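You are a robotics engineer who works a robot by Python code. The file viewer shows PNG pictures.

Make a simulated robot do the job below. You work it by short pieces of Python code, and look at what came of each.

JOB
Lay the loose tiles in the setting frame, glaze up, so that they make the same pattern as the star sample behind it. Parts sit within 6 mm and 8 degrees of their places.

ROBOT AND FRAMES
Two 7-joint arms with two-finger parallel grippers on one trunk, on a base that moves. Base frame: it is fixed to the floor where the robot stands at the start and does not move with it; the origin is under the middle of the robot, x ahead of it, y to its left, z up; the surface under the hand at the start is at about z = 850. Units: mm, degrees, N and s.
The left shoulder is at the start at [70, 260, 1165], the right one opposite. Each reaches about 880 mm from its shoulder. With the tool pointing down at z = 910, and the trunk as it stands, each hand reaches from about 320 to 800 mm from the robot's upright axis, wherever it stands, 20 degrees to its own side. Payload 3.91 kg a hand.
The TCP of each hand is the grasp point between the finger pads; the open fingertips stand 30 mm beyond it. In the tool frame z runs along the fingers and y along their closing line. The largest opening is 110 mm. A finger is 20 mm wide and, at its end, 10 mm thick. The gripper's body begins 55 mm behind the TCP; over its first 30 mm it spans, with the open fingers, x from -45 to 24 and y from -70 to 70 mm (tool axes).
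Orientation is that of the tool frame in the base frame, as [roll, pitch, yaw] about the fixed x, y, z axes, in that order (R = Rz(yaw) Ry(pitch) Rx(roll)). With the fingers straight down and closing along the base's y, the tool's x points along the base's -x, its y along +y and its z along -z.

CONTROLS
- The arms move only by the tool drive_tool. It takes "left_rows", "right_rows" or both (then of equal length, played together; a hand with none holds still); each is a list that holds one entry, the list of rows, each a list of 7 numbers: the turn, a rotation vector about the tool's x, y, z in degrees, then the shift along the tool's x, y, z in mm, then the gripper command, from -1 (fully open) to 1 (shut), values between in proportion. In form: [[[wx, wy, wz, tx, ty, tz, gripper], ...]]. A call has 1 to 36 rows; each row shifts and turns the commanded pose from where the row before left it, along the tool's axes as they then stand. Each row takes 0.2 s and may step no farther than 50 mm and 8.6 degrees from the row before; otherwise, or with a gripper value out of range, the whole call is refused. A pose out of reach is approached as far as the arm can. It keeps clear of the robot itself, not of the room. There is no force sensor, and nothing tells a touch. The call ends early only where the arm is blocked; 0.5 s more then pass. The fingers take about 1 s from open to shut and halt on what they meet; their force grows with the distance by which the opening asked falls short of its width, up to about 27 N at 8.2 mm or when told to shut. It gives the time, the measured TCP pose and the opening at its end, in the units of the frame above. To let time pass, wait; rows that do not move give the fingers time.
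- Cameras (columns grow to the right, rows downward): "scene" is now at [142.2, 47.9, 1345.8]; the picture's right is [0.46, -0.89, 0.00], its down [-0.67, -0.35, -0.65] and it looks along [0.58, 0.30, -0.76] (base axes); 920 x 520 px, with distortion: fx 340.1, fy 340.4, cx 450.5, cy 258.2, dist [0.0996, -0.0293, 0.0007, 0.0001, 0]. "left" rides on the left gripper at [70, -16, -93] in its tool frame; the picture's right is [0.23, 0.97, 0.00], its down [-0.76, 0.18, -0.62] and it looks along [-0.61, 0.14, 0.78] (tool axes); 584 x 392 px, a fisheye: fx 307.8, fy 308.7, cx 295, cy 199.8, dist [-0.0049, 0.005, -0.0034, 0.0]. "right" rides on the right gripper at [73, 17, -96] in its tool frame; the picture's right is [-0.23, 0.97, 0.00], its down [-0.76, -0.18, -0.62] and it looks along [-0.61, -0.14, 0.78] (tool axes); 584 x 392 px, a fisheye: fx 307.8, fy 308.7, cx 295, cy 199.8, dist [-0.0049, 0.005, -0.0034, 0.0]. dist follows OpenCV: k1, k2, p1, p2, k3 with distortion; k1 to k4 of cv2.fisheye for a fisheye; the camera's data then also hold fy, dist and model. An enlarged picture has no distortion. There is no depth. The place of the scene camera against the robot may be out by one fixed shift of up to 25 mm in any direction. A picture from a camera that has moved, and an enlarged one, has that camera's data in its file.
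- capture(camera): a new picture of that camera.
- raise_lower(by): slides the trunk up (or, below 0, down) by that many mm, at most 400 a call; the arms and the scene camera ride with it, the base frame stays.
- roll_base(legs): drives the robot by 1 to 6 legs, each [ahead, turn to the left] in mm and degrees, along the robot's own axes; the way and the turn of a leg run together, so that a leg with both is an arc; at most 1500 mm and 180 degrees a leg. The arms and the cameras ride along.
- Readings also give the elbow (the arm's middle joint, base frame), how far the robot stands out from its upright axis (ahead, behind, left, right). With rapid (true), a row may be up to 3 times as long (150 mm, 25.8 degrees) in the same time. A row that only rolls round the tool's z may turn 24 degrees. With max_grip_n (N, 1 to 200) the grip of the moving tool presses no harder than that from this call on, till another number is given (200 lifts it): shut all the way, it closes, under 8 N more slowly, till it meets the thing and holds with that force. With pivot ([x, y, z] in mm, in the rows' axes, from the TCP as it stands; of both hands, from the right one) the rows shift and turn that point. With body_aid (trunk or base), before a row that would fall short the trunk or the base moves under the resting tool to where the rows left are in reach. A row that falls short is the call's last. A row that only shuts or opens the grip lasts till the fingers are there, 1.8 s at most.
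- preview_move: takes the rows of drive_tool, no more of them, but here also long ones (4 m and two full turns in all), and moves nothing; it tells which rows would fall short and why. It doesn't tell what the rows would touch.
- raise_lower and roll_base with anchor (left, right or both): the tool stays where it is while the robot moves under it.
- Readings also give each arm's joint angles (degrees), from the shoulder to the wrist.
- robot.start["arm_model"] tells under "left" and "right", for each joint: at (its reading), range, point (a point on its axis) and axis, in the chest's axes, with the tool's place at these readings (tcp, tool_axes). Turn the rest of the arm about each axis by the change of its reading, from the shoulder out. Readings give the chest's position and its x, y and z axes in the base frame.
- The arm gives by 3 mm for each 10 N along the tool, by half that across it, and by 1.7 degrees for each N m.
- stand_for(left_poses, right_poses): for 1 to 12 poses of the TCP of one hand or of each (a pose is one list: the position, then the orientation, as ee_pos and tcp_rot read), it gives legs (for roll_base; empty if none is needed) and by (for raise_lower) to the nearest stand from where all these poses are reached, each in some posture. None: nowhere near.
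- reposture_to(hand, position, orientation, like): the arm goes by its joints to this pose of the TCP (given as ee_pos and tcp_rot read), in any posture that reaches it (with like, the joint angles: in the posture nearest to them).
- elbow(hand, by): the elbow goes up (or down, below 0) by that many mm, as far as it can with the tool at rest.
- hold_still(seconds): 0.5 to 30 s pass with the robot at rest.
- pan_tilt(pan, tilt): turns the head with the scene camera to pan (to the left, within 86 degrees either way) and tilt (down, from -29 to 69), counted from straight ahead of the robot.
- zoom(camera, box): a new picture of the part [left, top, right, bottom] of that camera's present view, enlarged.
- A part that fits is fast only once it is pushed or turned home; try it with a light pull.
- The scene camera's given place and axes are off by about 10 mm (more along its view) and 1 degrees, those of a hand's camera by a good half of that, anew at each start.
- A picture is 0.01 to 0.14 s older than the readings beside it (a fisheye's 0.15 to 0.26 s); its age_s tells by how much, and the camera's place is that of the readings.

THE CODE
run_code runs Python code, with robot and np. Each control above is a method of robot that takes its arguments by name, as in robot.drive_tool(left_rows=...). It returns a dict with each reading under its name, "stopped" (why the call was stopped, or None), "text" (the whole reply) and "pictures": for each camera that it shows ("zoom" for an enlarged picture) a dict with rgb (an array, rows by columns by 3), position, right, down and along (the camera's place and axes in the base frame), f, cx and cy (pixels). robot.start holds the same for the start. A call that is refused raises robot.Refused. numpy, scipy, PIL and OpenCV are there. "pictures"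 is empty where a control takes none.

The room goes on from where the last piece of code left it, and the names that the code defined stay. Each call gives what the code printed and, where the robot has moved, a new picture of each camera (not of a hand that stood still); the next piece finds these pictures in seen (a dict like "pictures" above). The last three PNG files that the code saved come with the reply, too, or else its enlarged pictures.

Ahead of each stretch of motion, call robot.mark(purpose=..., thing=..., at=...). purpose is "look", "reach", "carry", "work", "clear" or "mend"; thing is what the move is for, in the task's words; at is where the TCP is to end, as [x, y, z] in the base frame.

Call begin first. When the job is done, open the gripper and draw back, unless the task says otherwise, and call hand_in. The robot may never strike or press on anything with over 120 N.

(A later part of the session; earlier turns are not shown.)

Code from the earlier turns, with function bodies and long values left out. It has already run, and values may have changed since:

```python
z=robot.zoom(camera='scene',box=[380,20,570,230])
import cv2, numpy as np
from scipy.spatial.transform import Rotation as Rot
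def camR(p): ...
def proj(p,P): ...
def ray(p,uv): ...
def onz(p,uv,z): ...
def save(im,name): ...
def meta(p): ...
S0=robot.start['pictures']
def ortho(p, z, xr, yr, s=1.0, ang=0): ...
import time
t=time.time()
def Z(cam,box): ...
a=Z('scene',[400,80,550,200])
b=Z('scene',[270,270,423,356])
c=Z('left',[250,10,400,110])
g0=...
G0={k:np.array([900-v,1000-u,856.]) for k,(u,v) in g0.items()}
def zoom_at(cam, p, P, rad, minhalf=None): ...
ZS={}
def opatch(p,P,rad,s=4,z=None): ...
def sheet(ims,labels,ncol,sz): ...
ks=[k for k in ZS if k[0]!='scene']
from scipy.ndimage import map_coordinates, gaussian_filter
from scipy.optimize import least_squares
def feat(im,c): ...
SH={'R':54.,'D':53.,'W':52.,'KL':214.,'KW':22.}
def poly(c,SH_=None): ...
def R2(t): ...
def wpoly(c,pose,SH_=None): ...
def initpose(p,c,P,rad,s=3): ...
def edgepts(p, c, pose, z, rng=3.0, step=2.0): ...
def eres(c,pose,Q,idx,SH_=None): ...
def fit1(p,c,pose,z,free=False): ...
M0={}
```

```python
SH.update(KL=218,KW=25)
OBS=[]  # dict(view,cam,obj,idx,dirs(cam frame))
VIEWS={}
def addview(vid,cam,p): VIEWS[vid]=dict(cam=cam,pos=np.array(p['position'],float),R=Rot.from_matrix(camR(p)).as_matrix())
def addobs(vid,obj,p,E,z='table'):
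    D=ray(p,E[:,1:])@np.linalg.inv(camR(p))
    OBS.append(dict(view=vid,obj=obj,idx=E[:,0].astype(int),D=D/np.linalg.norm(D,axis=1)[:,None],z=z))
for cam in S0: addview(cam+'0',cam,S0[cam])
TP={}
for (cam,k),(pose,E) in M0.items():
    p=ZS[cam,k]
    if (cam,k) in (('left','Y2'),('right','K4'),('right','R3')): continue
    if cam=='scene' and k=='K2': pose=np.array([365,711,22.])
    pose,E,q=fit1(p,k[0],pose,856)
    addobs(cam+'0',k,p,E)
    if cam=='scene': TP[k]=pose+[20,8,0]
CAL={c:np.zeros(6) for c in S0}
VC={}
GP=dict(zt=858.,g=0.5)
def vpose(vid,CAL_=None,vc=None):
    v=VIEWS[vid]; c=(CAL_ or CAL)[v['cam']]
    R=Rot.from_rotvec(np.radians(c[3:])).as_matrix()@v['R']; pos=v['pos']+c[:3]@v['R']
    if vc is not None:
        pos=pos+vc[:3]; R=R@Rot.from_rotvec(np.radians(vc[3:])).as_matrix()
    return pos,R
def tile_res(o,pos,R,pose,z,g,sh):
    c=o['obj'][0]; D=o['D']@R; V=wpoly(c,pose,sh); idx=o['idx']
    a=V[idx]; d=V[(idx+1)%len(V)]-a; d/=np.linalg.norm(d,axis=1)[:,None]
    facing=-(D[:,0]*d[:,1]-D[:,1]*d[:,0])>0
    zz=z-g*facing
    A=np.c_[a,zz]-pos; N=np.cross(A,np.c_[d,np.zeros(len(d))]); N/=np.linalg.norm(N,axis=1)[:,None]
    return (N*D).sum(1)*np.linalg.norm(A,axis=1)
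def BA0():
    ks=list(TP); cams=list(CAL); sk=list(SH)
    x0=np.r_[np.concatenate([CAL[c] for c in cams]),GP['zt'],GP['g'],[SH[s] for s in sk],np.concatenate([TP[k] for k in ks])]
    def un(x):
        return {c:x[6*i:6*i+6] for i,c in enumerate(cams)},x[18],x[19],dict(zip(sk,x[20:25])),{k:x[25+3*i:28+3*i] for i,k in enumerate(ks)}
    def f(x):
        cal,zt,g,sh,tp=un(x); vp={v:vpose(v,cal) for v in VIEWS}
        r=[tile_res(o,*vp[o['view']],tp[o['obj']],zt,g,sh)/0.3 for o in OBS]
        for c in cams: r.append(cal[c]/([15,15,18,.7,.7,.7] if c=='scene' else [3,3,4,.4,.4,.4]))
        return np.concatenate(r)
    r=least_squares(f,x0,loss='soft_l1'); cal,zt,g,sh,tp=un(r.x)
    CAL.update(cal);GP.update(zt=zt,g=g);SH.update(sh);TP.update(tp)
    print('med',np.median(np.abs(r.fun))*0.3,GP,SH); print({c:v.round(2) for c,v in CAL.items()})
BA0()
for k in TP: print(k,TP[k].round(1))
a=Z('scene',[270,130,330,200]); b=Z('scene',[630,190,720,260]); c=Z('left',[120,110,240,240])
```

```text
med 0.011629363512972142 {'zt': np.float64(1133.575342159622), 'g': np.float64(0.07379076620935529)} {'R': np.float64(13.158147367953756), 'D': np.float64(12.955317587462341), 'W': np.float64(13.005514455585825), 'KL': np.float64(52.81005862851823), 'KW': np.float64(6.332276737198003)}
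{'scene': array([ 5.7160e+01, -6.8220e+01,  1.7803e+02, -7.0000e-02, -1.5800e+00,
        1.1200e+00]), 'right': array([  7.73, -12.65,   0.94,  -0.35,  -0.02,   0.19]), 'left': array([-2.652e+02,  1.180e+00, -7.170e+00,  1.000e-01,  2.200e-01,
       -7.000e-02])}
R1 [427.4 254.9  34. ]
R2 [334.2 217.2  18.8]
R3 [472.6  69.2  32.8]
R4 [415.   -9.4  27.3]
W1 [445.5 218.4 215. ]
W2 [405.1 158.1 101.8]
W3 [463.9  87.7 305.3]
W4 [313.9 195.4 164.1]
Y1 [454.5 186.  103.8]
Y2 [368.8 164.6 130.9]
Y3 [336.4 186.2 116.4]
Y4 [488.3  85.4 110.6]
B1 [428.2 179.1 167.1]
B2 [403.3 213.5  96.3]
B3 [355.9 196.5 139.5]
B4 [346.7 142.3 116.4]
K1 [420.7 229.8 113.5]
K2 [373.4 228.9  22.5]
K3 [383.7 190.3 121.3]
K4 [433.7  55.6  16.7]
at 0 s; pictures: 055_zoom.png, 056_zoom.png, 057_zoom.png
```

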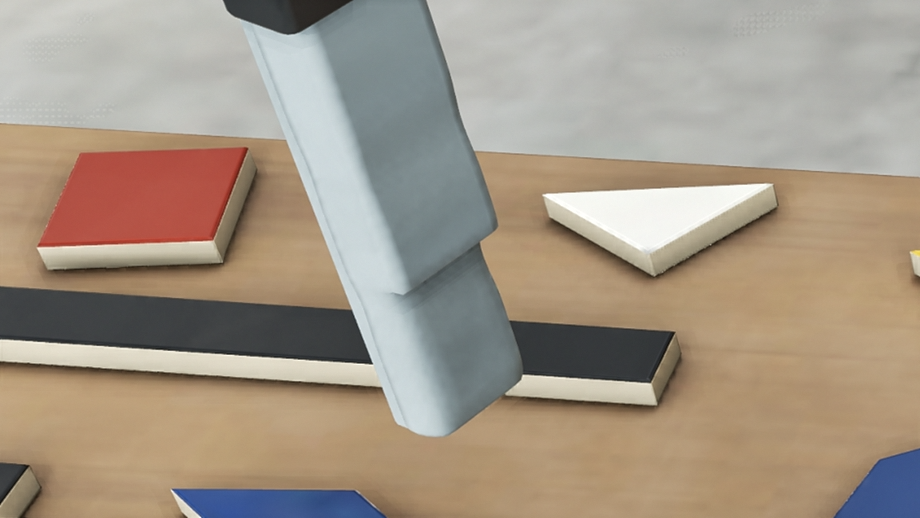

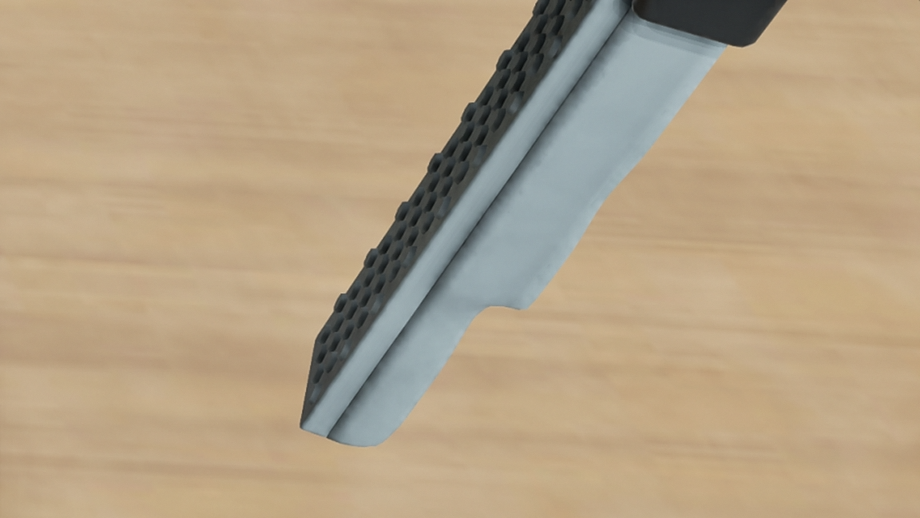

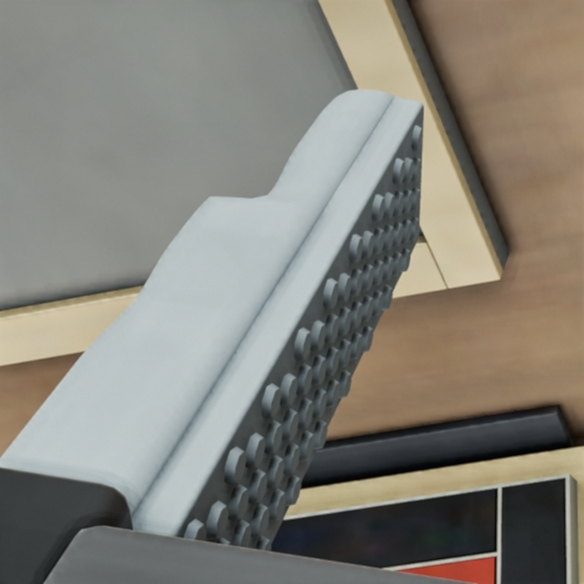

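```python
def reduceE(E,minn=6):
    out=[]
    for i in np.unique(E[:,0]):
        P=E[E[:,0]==i,1:]
        if len(P)<minn: continue
        keep=np.ones(len(P),bool)
        # ransac-ish
        best=None; rs=np.random.RandomState(0)
        for _ in range(40):
            a,b=P[rs.choice(len(P),2,replace=False)]; d=b-a; L=np.linalg.norm(d)
            if L<3: continue
            e=np.abs((P-a)@np.array([d[1],-d[0]])/L); sc=np.minimum(e,0.8).sum()
            if best is None or sc<best[0]: best=(sc,e<0.8)
        if best is None: continue
        keep=best[1]
        if keep.sum()<minn or keep.mean()<0.5: continue
        m=P[keep].mean(0); d=np.linalg.svd(P[keep]-m)[2][0]; t=(P[keep]-m)@d
        out+= [(i,*(m+d*t.min())),(i,*(m+d*t.max()))]
    return np.array(out).reshape(-1,3)
def tile_res(o,pos,R,pose,z,g,sh):
    c=o['obj'][0]; D=o['D']@R; V=wpoly(c,pose,sh); idx=o['idx']
    a=V[idx]; d=V[(idx+1)%len(V)]-a; d/=np.linalg.norm(d,axis=1)[:,None]
    facing=-(D[:,0]*d[:,1]-D[:,1]*d[:,0])>0
    zz=z-g*facing
    A=np.c_[a,zz]-pos; N=np.cross(A,np.c_[d,np.zeros(len(d))]); N/=np.linalg.norm(N,axis=1)[:,None]
    return (N*D).sum(1)*500
SH.update(R=54,D=53,W=52,KL=218,KW=25)
OBS=[];TP={}
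for (cam,k),(pose,E) in M0.items():
    p=ZS[cam,k]
    if (cam,k) in (('left','Y2'),('right','K4'),('right','R3')): continue
    if cam=='scene' and k=='K2': pose=np.array([365,711,22.])
    pose,E,q=fit1(p,k[0],pose,856)
    addobs(cam+'0',k,p,reduceE(E))
    if cam=='scene': TP[k]=pose+[20,8,0]
CAL={c:np.zeros(6) for c in S0}; GP=dict(zt=858.,g=0.5)
def rob(r,s=1.5): return np.sign(r)*np.sqrt(2*s*s*(np.sqrt(1+(r/s)**2)-1))
def BA0():
    ks=list(TP); cams=list(CAL); sk=list(SH)
    x0=np.r_[np.concatenate([CAL[c] for c in cams]),GP['zt'],GP['g'],[SH[s] for s in sk],np.concatenate([TP[k] for k in ks])]
    def un(x):
        return {c:x[6*i:6*i+6] for i,c in enumerate(cams)},x[18],x[19],dict(zip(sk,x[20:25])),{k:x[25+3*i:28+3*i] for i,k in enumerate(ks)}
    def f(x):
        cal,zt,g,sh,tp=un(x); vp={v:vpose(v,cal) for v in VIEWS}
        r=[rob(tile_res(o,*vp[o['view']],tp[o['obj']],zt,g,sh)/0.12) for o in OBS]
        for c in cams: r.append(cal[c]/([15,15,18,.7,.7,.7] if c=='scene' else [3,3,4,.4,.4,.4]))
        return np.concatenate(r)
    r=least_squares(f,x0); cal,zt,g,sh,tp=un(r.x)
    CAL.update(cal);GP.update(zt=zt,g=g);SH.update(sh);TP.update(tp)
    print('med',np.median(np.abs(r.fun))*0.12,GP,SH); print({c:v.round(2) for c,v in CAL.items()})
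    sd=np.sqrt(np.diag(np.linalg.inv(r.jac.T@r.jac))); print(sd[:28].round(2))
BA0()
for k in TP: print(k,TP[k].round(1))
```

```text
med 0.03340120020953934 {'zt': np.float64(842.0275907000427), 'g': np.float64(0.3193526499155041)} {'R': np.float64(55.18300342656675), 'D': np.float64(54.292872066301626), 'W': np.float64(54.64574439749213), 'KL': np.float64(221.56616888646562), 'KW': np.float64(26.546960670467097)}
{'scene': array([-17.14, -12.65,   4.15,  -0.1 ,  -1.65,   1.07]), 'right': array([ 0.48,  0.69,  5.69, -0.33,  0.04,  0.13]), 'left': array([-0.08, -1.01, -5.61,  0.13,  0.25, -0.11])}
[2.58 2.49 3.85 0.04 0.16 0.19 2.81 2.33 2.92 0.07 0.16 0.19 2.97 2.2
 2.82 0.04 0.16 0.19 5.32 0.08 0.65 0.64 0.65 2.6  0.32 4.84 7.31 0.4 ]
R1 [608.5 826.6  33.9]
R2 [217.2 668.5  18.9]
R3 [797.2  47.4  32.8]
R4 [ 555.  -282.4   27.2]
W1 [684.1 673.3 214.9]
W2 [514.4 420.7 101.9]
W3 [760.9 124.8 305.2]
W4 [131.7 578.  163.8]
Y1 [721.9 537.4 103.7]
Y2 [361.8 447.8 130.8]
Y3 [226.2 538.8 116.3]
Y4 [863.  115.4 110.5]
B1 [611.4 508.5 167. ]
B2 [507.1 652.8  96.2]
B3 [308.1 581.9 139.5]
B4 [269.1 354.4 116.3]
K1 [580.1 721.1 113.4]
K2 [381.6 717.8  22.4]
K3 [424.5 555.8 121.3]
K4 [634.   -9.6  16.6]
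at 0 s; pictures: none, as the robot has not moved
```

```python
def calp(p,cam,vc=None):
    q=dict(p); R0=Rot.from_matrix(camR(p)).as_matrix(); c=CAL[cam]
    R=Rot.from_rotvec(np.radians(c[3:])).as_matrix()@R0; pos=np.array(p['position'],float)+c[:3]@R0
    if vc is not None:
        pos=pos+vc[:3]; R=R@Rot.from_rotvec(np.radians(vc[3:])).as_matrix()
    q.update(position=pos,right=R[0],down=R[1],along=R[2]); return q
for k in ['Fa','Fb','Fc','Fd']:
    save(ZS['scene',k]['rgb'],f'{k}.png')
im=np.vstack([np.hstack([ZS['scene','Fa']['rgb'],ZS['scene','Fb']['rgb']]),np.hstack([ZS['scene','Fd']['rgb'],ZS['scene','Fc']['rgb']])]); save(im,'F_scene.png')
im=np.vstack([np.hstack([ZS[c,k]['rgb'] for k in ['Fa','Fb','Fc']]) for c in ['left','right']]); save(im,'F_hand.png')
save(np.hstack([ZS['scene','R3']['rgb'],ZS['scene','R2']['rgb']]),'t.png')
```

```text
at 0 s; pictures: F_scene.png, F_hand.png, t.png
```

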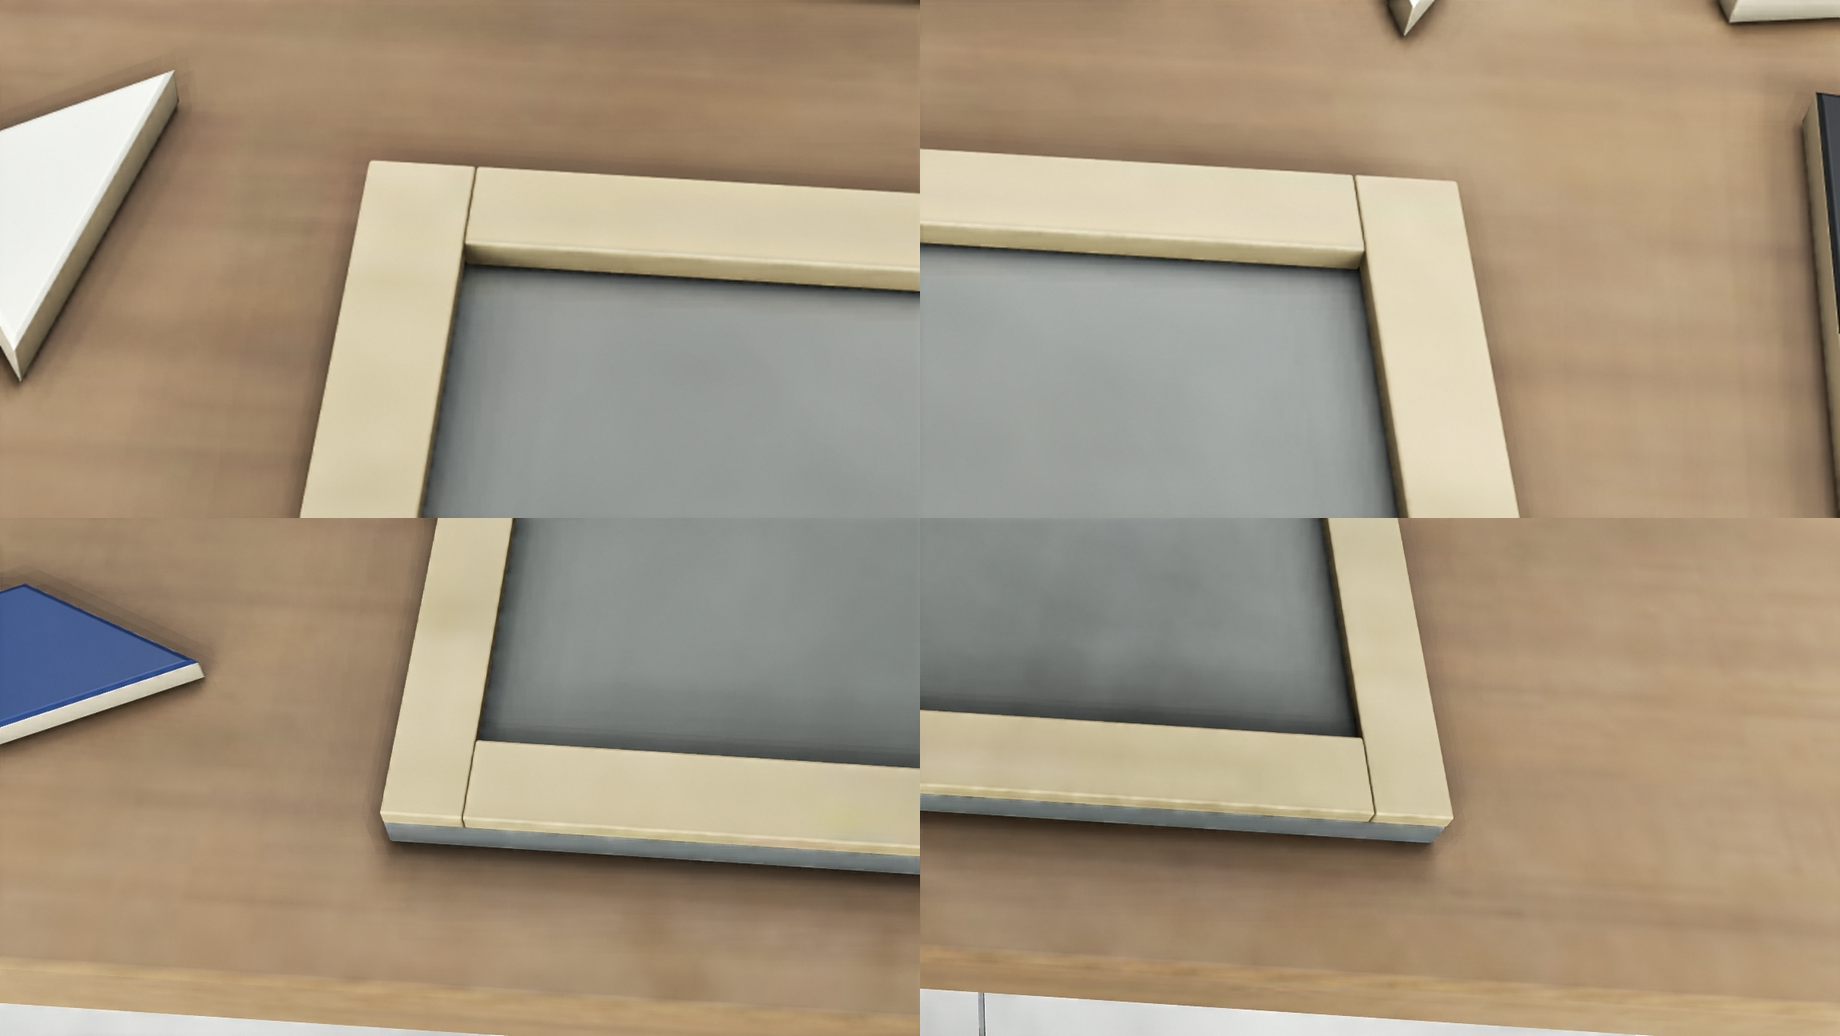

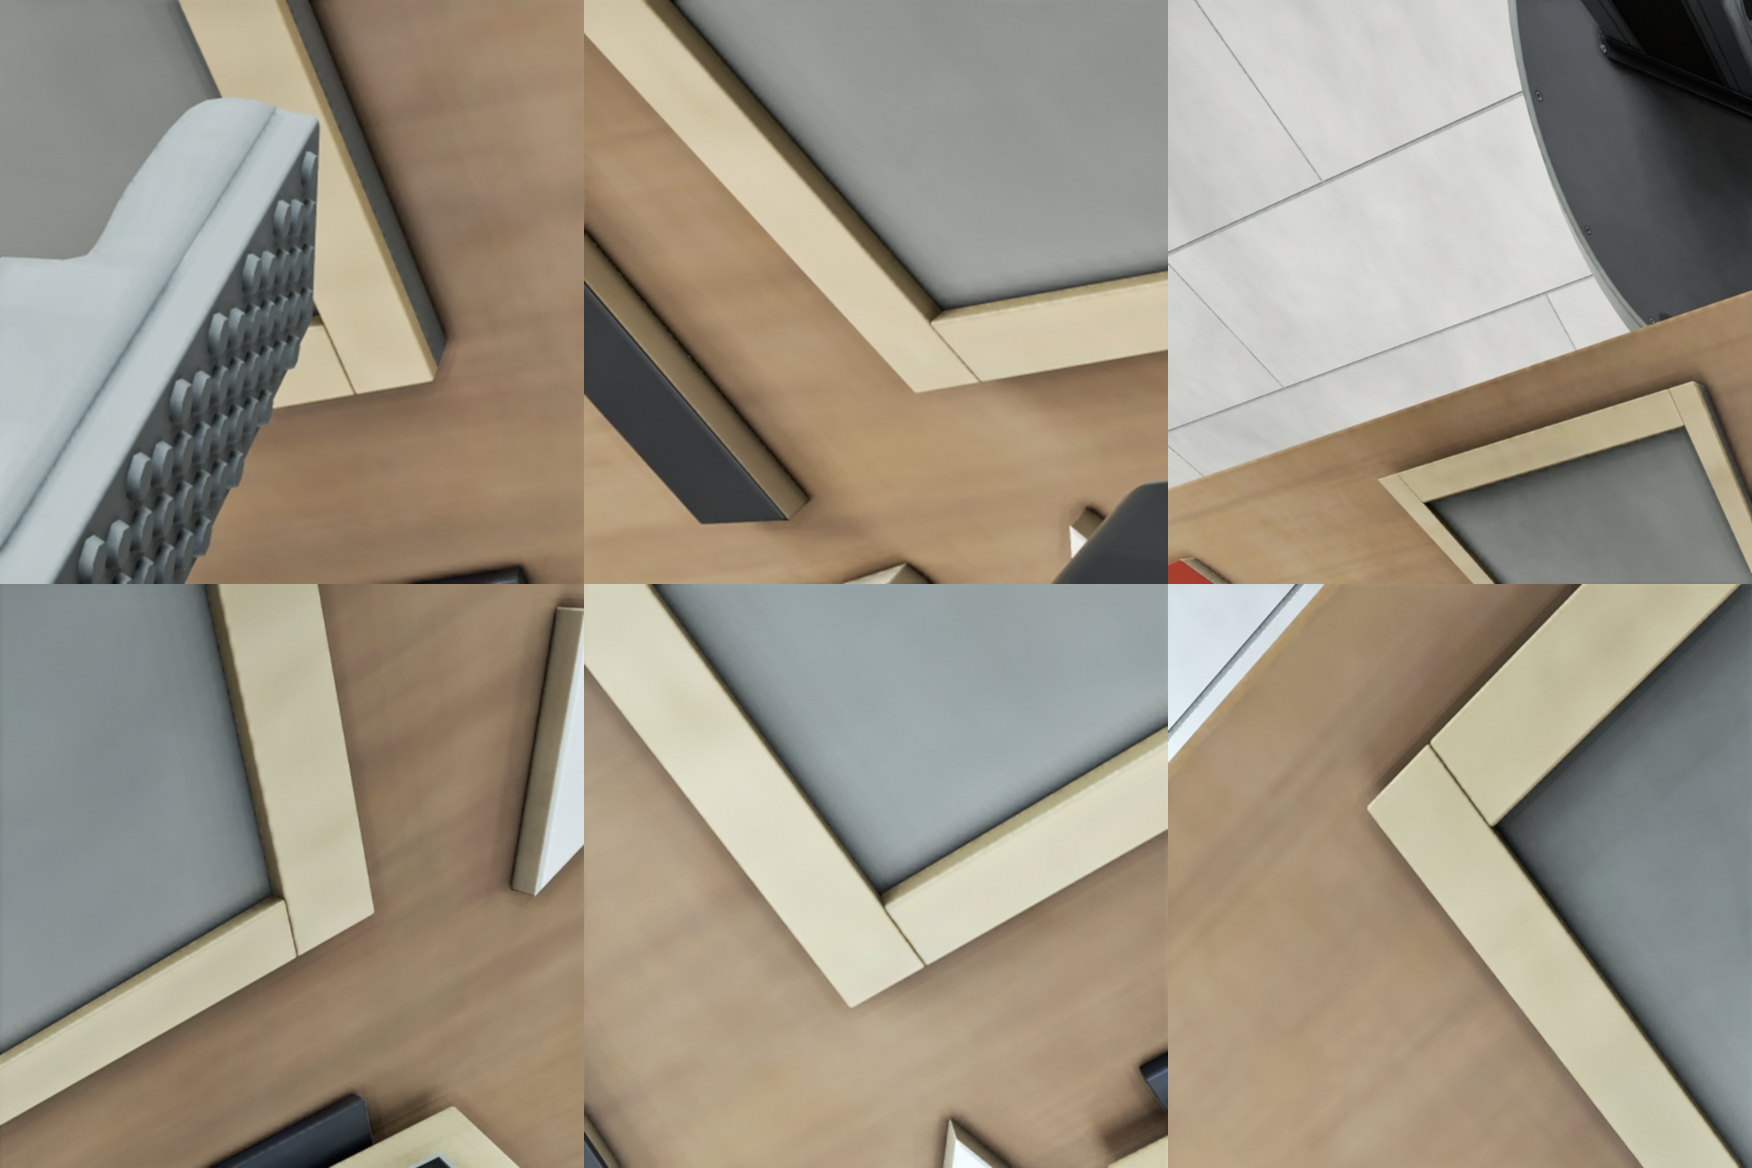

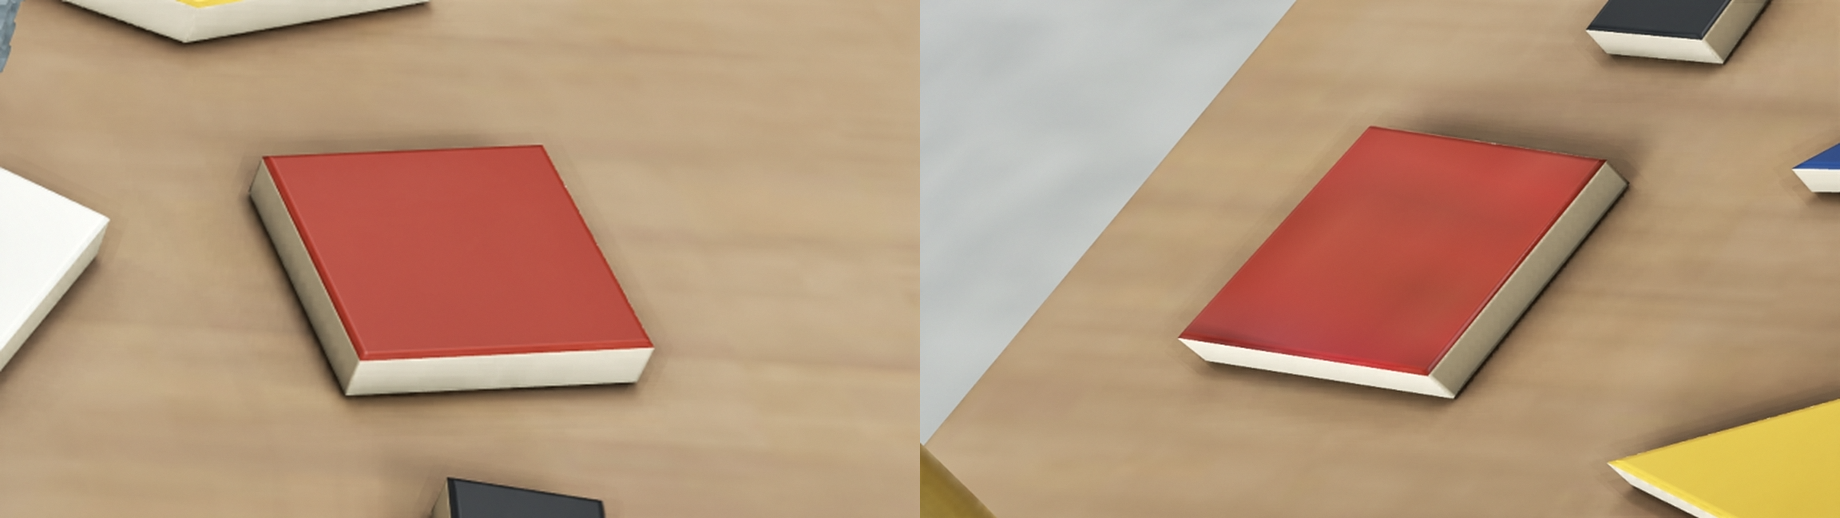

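```python
def tri(obs):
    A=np.zeros((3,3));b=np.zeros(3);L=[]
    for p,uv in obs:
        d=ray(p,uv)[0]; M=np.eye(3)-np.outer(d,d); A+=M;b+=M@p['position'];L.append((M,p['position']))
    X=np.linalg.solve(A,b); return X,[round(float(np.linalg.norm(M@(X-c))),2) for M,c in L]
C=lambda c,k: calp(ZS[c,k],c)
pts={'outA':[(C('scene','Fa'),(370,160.5)),(C('left','Fa'),(433,381)),(C('right','Fa'),(373.5,912-584))],
'outB':[(C('scene','Fb'),(1457-920,182)),(C('left','Fb'),(917-584,392.5)),(C('right','Fb'),(851-584,1007-584))],
'outC':[(C('scene','Fc'),(1453-920,817-518)),(C('left','Fc'),(1378-1168,480)),(C('right','Fc'),(1367-1168,808-584))],
'inA':[(C('scene','Fa'),(466,243)),(C('right','Fa'),(286,903-584))],
'inB':[(C('scene','Fb'),(1364-920,249)),(C('left','Fb'),(933-584,322)),(C('right','Fb'),(886-584,908-584))],
'inC':[(C('scene','Fc'),(1362-920,738-518)),(C('left','Fc'),(1424-1168,502)),(C('right','Fc'),(1494-1168,826-584))],
'inD':[(C('scene','Fd'),(477,740-518)),(C('left','Fc'),(1685-1168,426))],
'flA':[(C('scene','Fa'),(465,263)),(C('right','Fa'),(273,897-584))],
'flB':[(C('scene','Fb'),(1359-920,268)),(C('left','Fb'),(944-584,310)),(C('right','Fb'),(883-584,892-584))],
}
FP={}
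for k,o in pts.items():
    FP[k],e=tri(o); print(k,FP[k].round(1),e)
for a,b in (('inA','inB'),('inB','inC'),('inC','inD'),('inD','inA'),('outA','outB'),('outB','outC')):
    d=FP[b]-FP[a]; print(a,b,np.linalg.norm(d[:2]).round(1),np.degrees(np.arctan2(d[1],d[0])).round(2))
def drop(p,uvtop,uvbot,zt):
    T=onz(p,uvtop,zt)[0]; d=ray(p,uvbot)[0]; t=((T-p['position'])[:2]@d[:2])/(d[:2]@d[:2]); B=p['position']+t*d
    return (zt-B[2]).round(2),np.linalg.norm((B-T)[:2]).round(2)
print(drop(C('scene','R3'),(360,359),(347,395),GP['zt']),drop(C('scene','R3'),(654,347),(637,381),GP['zt']),drop(C('scene','R2'),(1427-920,374),(1453-920,398),GP['zt']))
print(drop(C('scene','Fd'),(381,813-518),(392,840-518),FP['outC'][2]))
```

```text
outA [546.2 361.1 850.6] [0.11, 0.26, 0.26]
outB [667.3  92.9 849.9] [0.26, 0.18, 0.31]
outC [398.8 -27.3 850.8] [0.11, 0.31, 0.35]
inA [537.2 334.7 850.5] [0.57, 0.57]
inB [640.9 103.6 849.8] [0.3, 0.27, 0.14]
inC [ 4.086e+02 -5.000e-01  8.496e+02] [0.5, 0.16, 0.36]
inD [305.3 230.5 849.6] [0.11, 0.11]
flA [537.  335.  844.7] [0.28, 0.28]
flB [640.  103.7 845.1] [0.66, 0.17, 0.55]
inA inB 253.3 -65.82
inB inC 254.6 -155.85
inC inD 253.0 114.09
inD inA 254.2 24.2
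outA outB 294.3 -65.72
outB outC 294.2 -155.88
(np.float64(8.85), np.float64(0.4)) (np.float64(8.56), np.float64(0.02)) (np.float64(9.05), np.float64(0.21))
(np.float64(17.99), np.float64(0.45))
at 0 s; pictures: none, as the robot has not moved
```

```python
FC=np.mean([FP[k][:2] for k in('inA','inB','inC','inD')],0); FA=24.15
def toUV(P): return (np.asarray(P)[...,:2]-FC)@R2(FA)
def fromUV(q): return np.asarray(q)[...,:2]@R2(FA).T+FC
ps=calp(z['pictures']['zoom'],'scene')
# sample: block corners and star tips
a_=57.15; h=1.7071*a_; t_=0.7071*a_
X2=np.array([[-h,h],[h,h],[h,-h],[-h,-h],[0,0],[-t_,h],[t_,h],[-t_,-h],[t_,-h],[-h,t_],[h,t_],[-h,-t_],[h,-t_]])
U2=np.array([[335,158],[591,171],[562,429],[329,416],[453,300],[410,163],[515,168],[397,419],[494,425],[333,239],[581,252],[331,346],[569,359]],float)
K=np.array([[ps['f'],0,ps['cx']],[0,ps['f'],ps['cy']],[0,0,1]])
ok,rv,tv=cv2.solvePnP(np.c_[X2,np.zeros(len(X2))],U2,K,None,flags=cv2.SOLVEPNP_IPPE)
rv,tv=cv2.solvePnPRefineLM(np.c_[X2,np.zeros(len(X2))],U2,K,None,rv,tv)
Rb=camR(ps).T@cv2.Rodrigues(rv)[0]; Ob=ps['position']+camR(ps).T@tv.ravel()
print('err',np.abs(proj(ps,X2@Rb[:,:2].T+Ob)-U2).max(),Ob,Rb.round(3))
def onboard(p,uv):
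    D=ray(p,uv); t=((Ob-p['position'])@Rb[:,2])/(D@Rb[:,2]); return p['position']+D*t[:,None]
BC=onboard(ps,[[278,18],[665,41],[604,481],[277,461]]); print(np.c_[toUV(BC),BC[:,2]].round(0)); print(((BC-Ob)@Rb).round(0))
print('bar corners',((onboard(ps,[[299,113],[597,131],[634,132],[593,431],[590,463],[328,448],[295,447],[298,156]])-Ob)@Rb)[:,:2].round(1))
print('foot',toUV(onz(ps,[[298,485],[580,502]],833)).round(0))
print('robot',toUV([0,0]))
for k in TP: print(k,toUV(TP[k]).round(0),round(TP[k][2]-FA,1))
pS=calp(S0['scene'],'scene')
print('table',toUV(onz(pS,[[232,146],[48,352],[140,401],[400,417],[800,447],[735,176],[380,157]],833)).round(0))
Z('left',[150,170,280,260]); Z('right',[380,110,584,330]); Z('scene',[530,0,790,260])
```

```text
err 0.762000078202675 [733.08563591 305.51406529 972.96927136] [[ 0.405  0.447 -0.798]
 [-0.914  0.206 -0.348]
 [ 0.009  0.87   0.492]]
[[ 387.  162. 1136.]
 [ 385. -120. 1136.]
 [ 225. -119.  853.]
 [ 227.  161.  851.]]
[[-141.  188.    0.]
 [ 140.  186.    0.]
 [ 138. -140.    0.]
 [-141. -138.   -0.]]
bar corners [[-125.4  127.4]
 [  98.8  125.3]
 [ 126.4  125.8]
 [ 123.7  -98. ]
 [ 124.5 -125. ]
 [ -97.8 -124.7]
 [-126.  -125.5]
 [-125.8   98.2]]
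foot [[ 218.  142.]
 [ 218. -102.]]
robot [-499.92405159   41.07290604]
R1 [393. 546.] 9.8
R2 [-28. 562.] -5.2
R3 [ 247. -242.] 8.6
R4 [-109. -444.] 3.1
W1 [400. 376.] 190.8
W2 [142. 214.] 77.7
W3 [ 245. -156.] 281.0
W4 [-143.  515.] 139.7
Y1 [379. 236.] 79.6
Y2 [ 13. 302.] 106.6
Y3 [-73. 440.] 92.1
Y4 [ 335. -207.] 86.4
B1 [266. 255.] 142.9
B2 [230. 429.] 72.1
B3 [ 19. 446.] 115.4
B4 [-109.  254.] 92.1
K1 [324. 462.] 89.3
K2 [142. 540.] -1.7
K3 [115. 375.] 97.1
K4 [  75. -227.] -7.6
table [[ 439.  626.]
 [-122.  630.]
 [-185.  461.]
 [-193.  105.]
 [-187. -432.]
 [ 432. -642.]
 [ 441.  252.]]
at 0 s; pictures: 058_zoom.png, 059_zoom.png, 060_zoom.png
```

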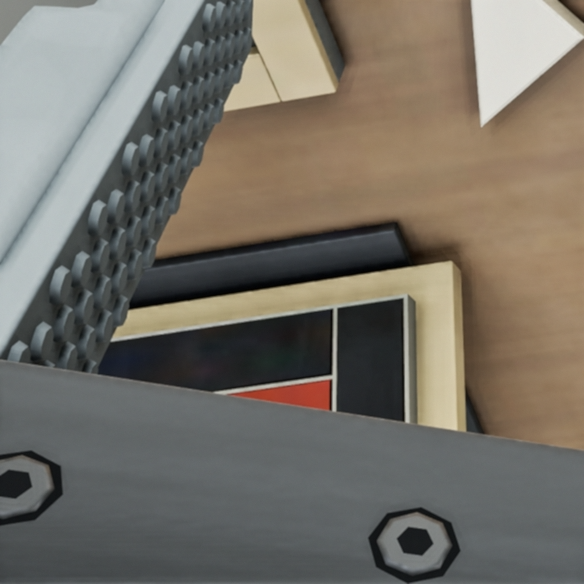

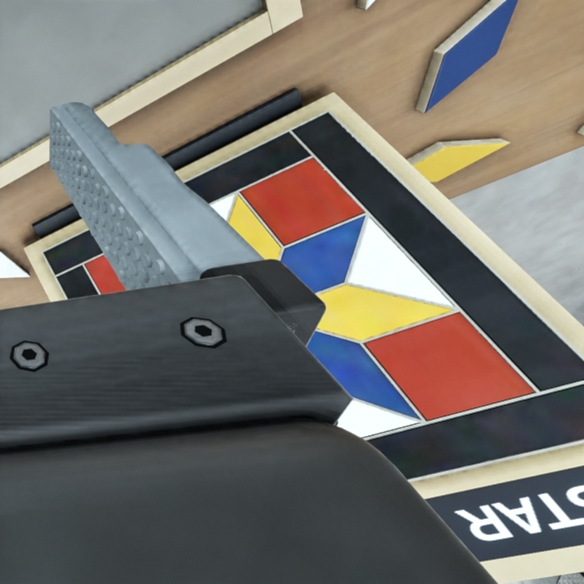

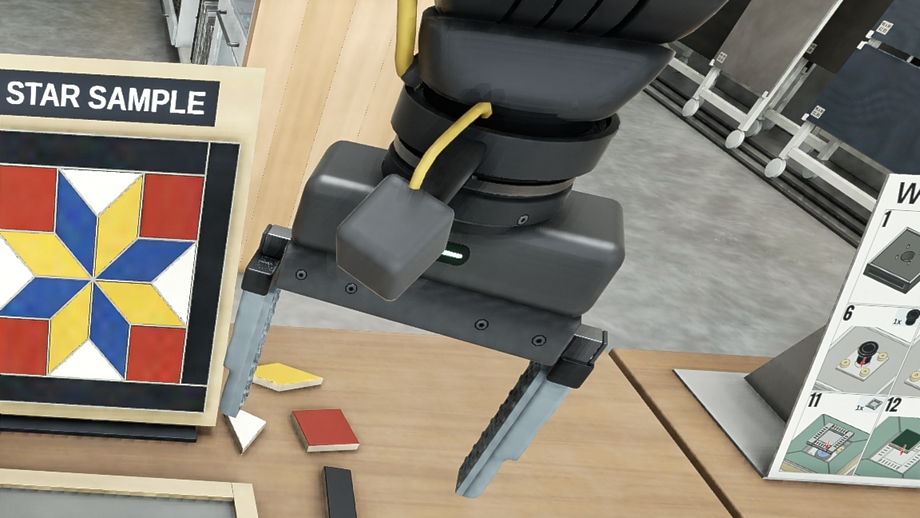

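```python
AM=robot.start['arm_model']
def rotax(a,t):
    a=np.asarray(a,float);a=a/np.linalg.norm(a);K=np.array([[0,-a[2],a[1]],[a[2],0,-a[0]],[-a[1],a[0],0]]);t=np.radians(t)
    return np.eye(3)+np.sin(t)*K+(1-np.cos(t))*K@K
def FK(h,q,full=False):
    m=AM[h];R=np.eye(3);t=np.zeros(3);pts=[];axs=[]
    for i in range(7):
        p=np.array(m['point'][i]); pts.append(R@p+t); axs.append(R@np.array(m['axis'][i]))
        Ri=rotax(m['axis'][i],q[i]-m['at'][i]); t=t+R@(p-Ri@p); R=R@Ri
    P=R@np.array(m['tcp'])+t; T=R@np.array(m['tool_axes']).T
    return (P,T,np.array(pts),np.array(axs)) if full else (P,T)
def Rtool(yaw): return Rot.from_euler('xyz',[180,0,yaw],degrees=True).as_matrix()
def IK(h,P,T,q0,w=0.02):
    rg=np.array(AM[h]['range']); q=np.clip(np.array(q0,float),rg[:,0]+1,rg[:,1]-1)
    def f(q):
        p,t=FK(h,q); return np.r_[p-P,300*Rot.from_matrix(t@T.T).as_rotvec(),w*(q-q0)]
    r=least_squares(f,q,bounds=(rg[:,0]+0.5,rg[:,1]-0.5),max_nfev=60); return r.x,np.linalg.norm(r.fun[:6])
for h in('left','right'):
    P,T,pts,ax=FK(h,AM[h]['at'],True); print(h,np.linalg.norm(pts[3]-pts[1]),np.linalg.norm(pts[5]-pts[3]),np.linalg.norm(P-pts[5]))
    best=max((np.linalg.norm(FK(h,np.r_[AM[h]['at'][:3],e,AM[h]['at'][4:]],True)[2][5]-pts[1]),e) for e in range(2,145,2)); print(best, np.linalg.norm(FK(h,np.r_[AM[h]['at'][:3],144,AM[h]['at'][4:]],True)[2][5]-pts[1]))
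chest=np.array([0.2,-0.2,1169.5])
for k in TP:
    h='left' if toUV(TP[k])[1]>0 else 'right'
    sh=np.array(AM[h]['point'][1])+chest
    print(k,h,round(np.linalg.norm(np.r_[TP[k][:2],868+190]-sh)))
Lk=[k for k in TP if toUV(TP[k])[1]>0]; Rk=[k for k in TP if k not in Lk]
lp=[[*TP[k][:2],868,180,0,204] for k in ['R1','W1','Y1','W4','B4','R2']]+[[*fromUV([u,v]),880,180,0,204] for u in(-110,110) for v in(-110,110)]
rp=[[*TP[k][:2],868,180,0,204] for k in Rk]+[[*fromUV([u,v]),880,180,0,204] for u in(-110,110) for v in(-110,110)]
print(robot.stand_for(left_poses=[[float(x) for x in p] for p in lp],right_poses=[[float(x) for x in p] for p in rp])['text'])
print(robot.stand_for(left_poses=[[float(x) for x in p] for p in lp])['text'])
print(robot.stand_for(right_poses=[[float(x) for x in p] for p in rp])['text'])
```

```text
left 379.68447426777936 273.9468196566625 190.00002631578766
(np.float64(648.1071181389212), 12) 288.6272618870867
right 379.7223854344118 275.66118696689966 190.0
(np.float64(650.0743071615342), 12) 288.1756136378311
R1 left 789
R2 left 448
R3 right 797
R4 right 497
W1 left 748
W2 left 485
W3 right 798
W4 left 342
Y1 left 717
Y2 left 363
Y3 left 337
Y4 right 884
B1 left 605
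B2 left 598
B3 left 415
B4 left 245
K1 left 696
K2 left 564
K3 left 474
K4 right 627
legs: None
by: None
legs: [[0.0, 33.7], [270.4, 0.0], [0.0, -48.7]]
by: 200.0
legs: [[0.0, 14.0], [309.2, 0.0], [0.0, 16.0]]
by: 200.0
at 0 s; pictures: scene
```

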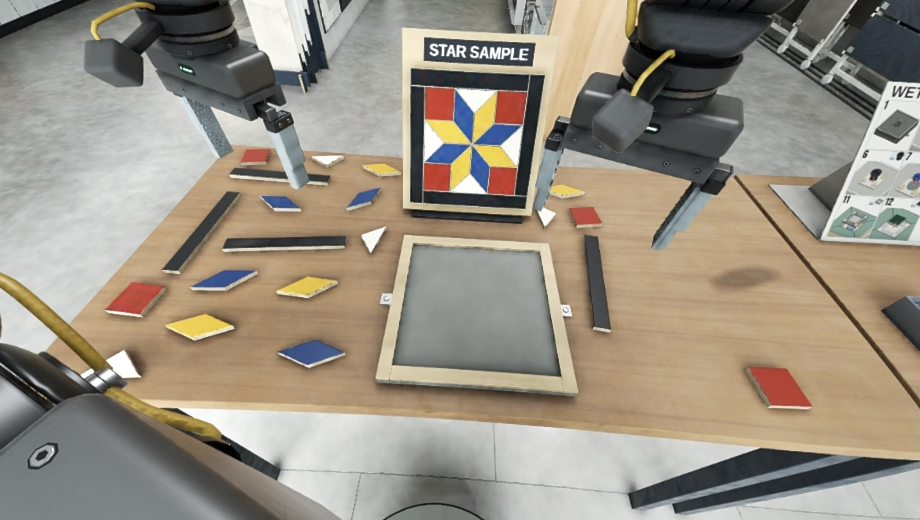

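```python
def tcp(r,h): return np.array(r[h+'_ee_pos'],float),Rot.from_euler('xyz',r[h+'_tcp_rot'],degrees=True).as_matrix()
def zoom_pt(cam,p,P,half):
    uv=proj(p,P); H,W=p['rgb'].shape[:2]
    hx,hy=(half*W/H,half) if cam=='scene' else (half,half)
    return Z(cam,[max(0,uv[0]-hx),max(0,uv[1]-hy),min(W,uv[0]+hx),min(H,uv[1]+hy)])
FZ={}; ims=[]
for h in('left','right'):
    P,T=tcp(robot.start,h); w=robot.start[h+'_width']
    for s in(-1,1):
        p=zoom_pt(h,calp(S0[h],h),P+T@[0,s*56,27],40); FZ[h,s]=p; q=calp(p,h); im=p['rgb'].copy()
        for x in(-10,10):
            uv=proj(q,P+T@[x,s*w/2,30]); cv2.circle(im,tuple(int(round(a)) for a in uv),4,(255,0,0),1)
        ims.append(im)
save(np.vstack([np.hstack(ims[:2]),np.hstack(ims[2:])]),'fz.png')
ims=[]
for h in('left','right'):
    P,T=tcp(robot.start,h); w=robot.start[h+'_width']
    for s in(-1,1):
        p=zoom_pt('scene',calp(S0['scene'],'scene'),P+T@[0,s*56,22],35); FZ['s',h,s]=p; q=calp(p,'scene'); im=p['rgb'].copy()
        for x in(-10,10):
            uv=proj(q,P+T@[x,s*w/2,30]); cv2.circle(im,tuple(int(round(a)) for a in uv),4,(255,0,0),1)
        ims.append(im)
save(np.vstack([np.hstack(ims[:2]),np.hstack(ims[2:])]),'fz2.png')
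```

```text
at 0 s; pictures: fz.png, fz2.png
```

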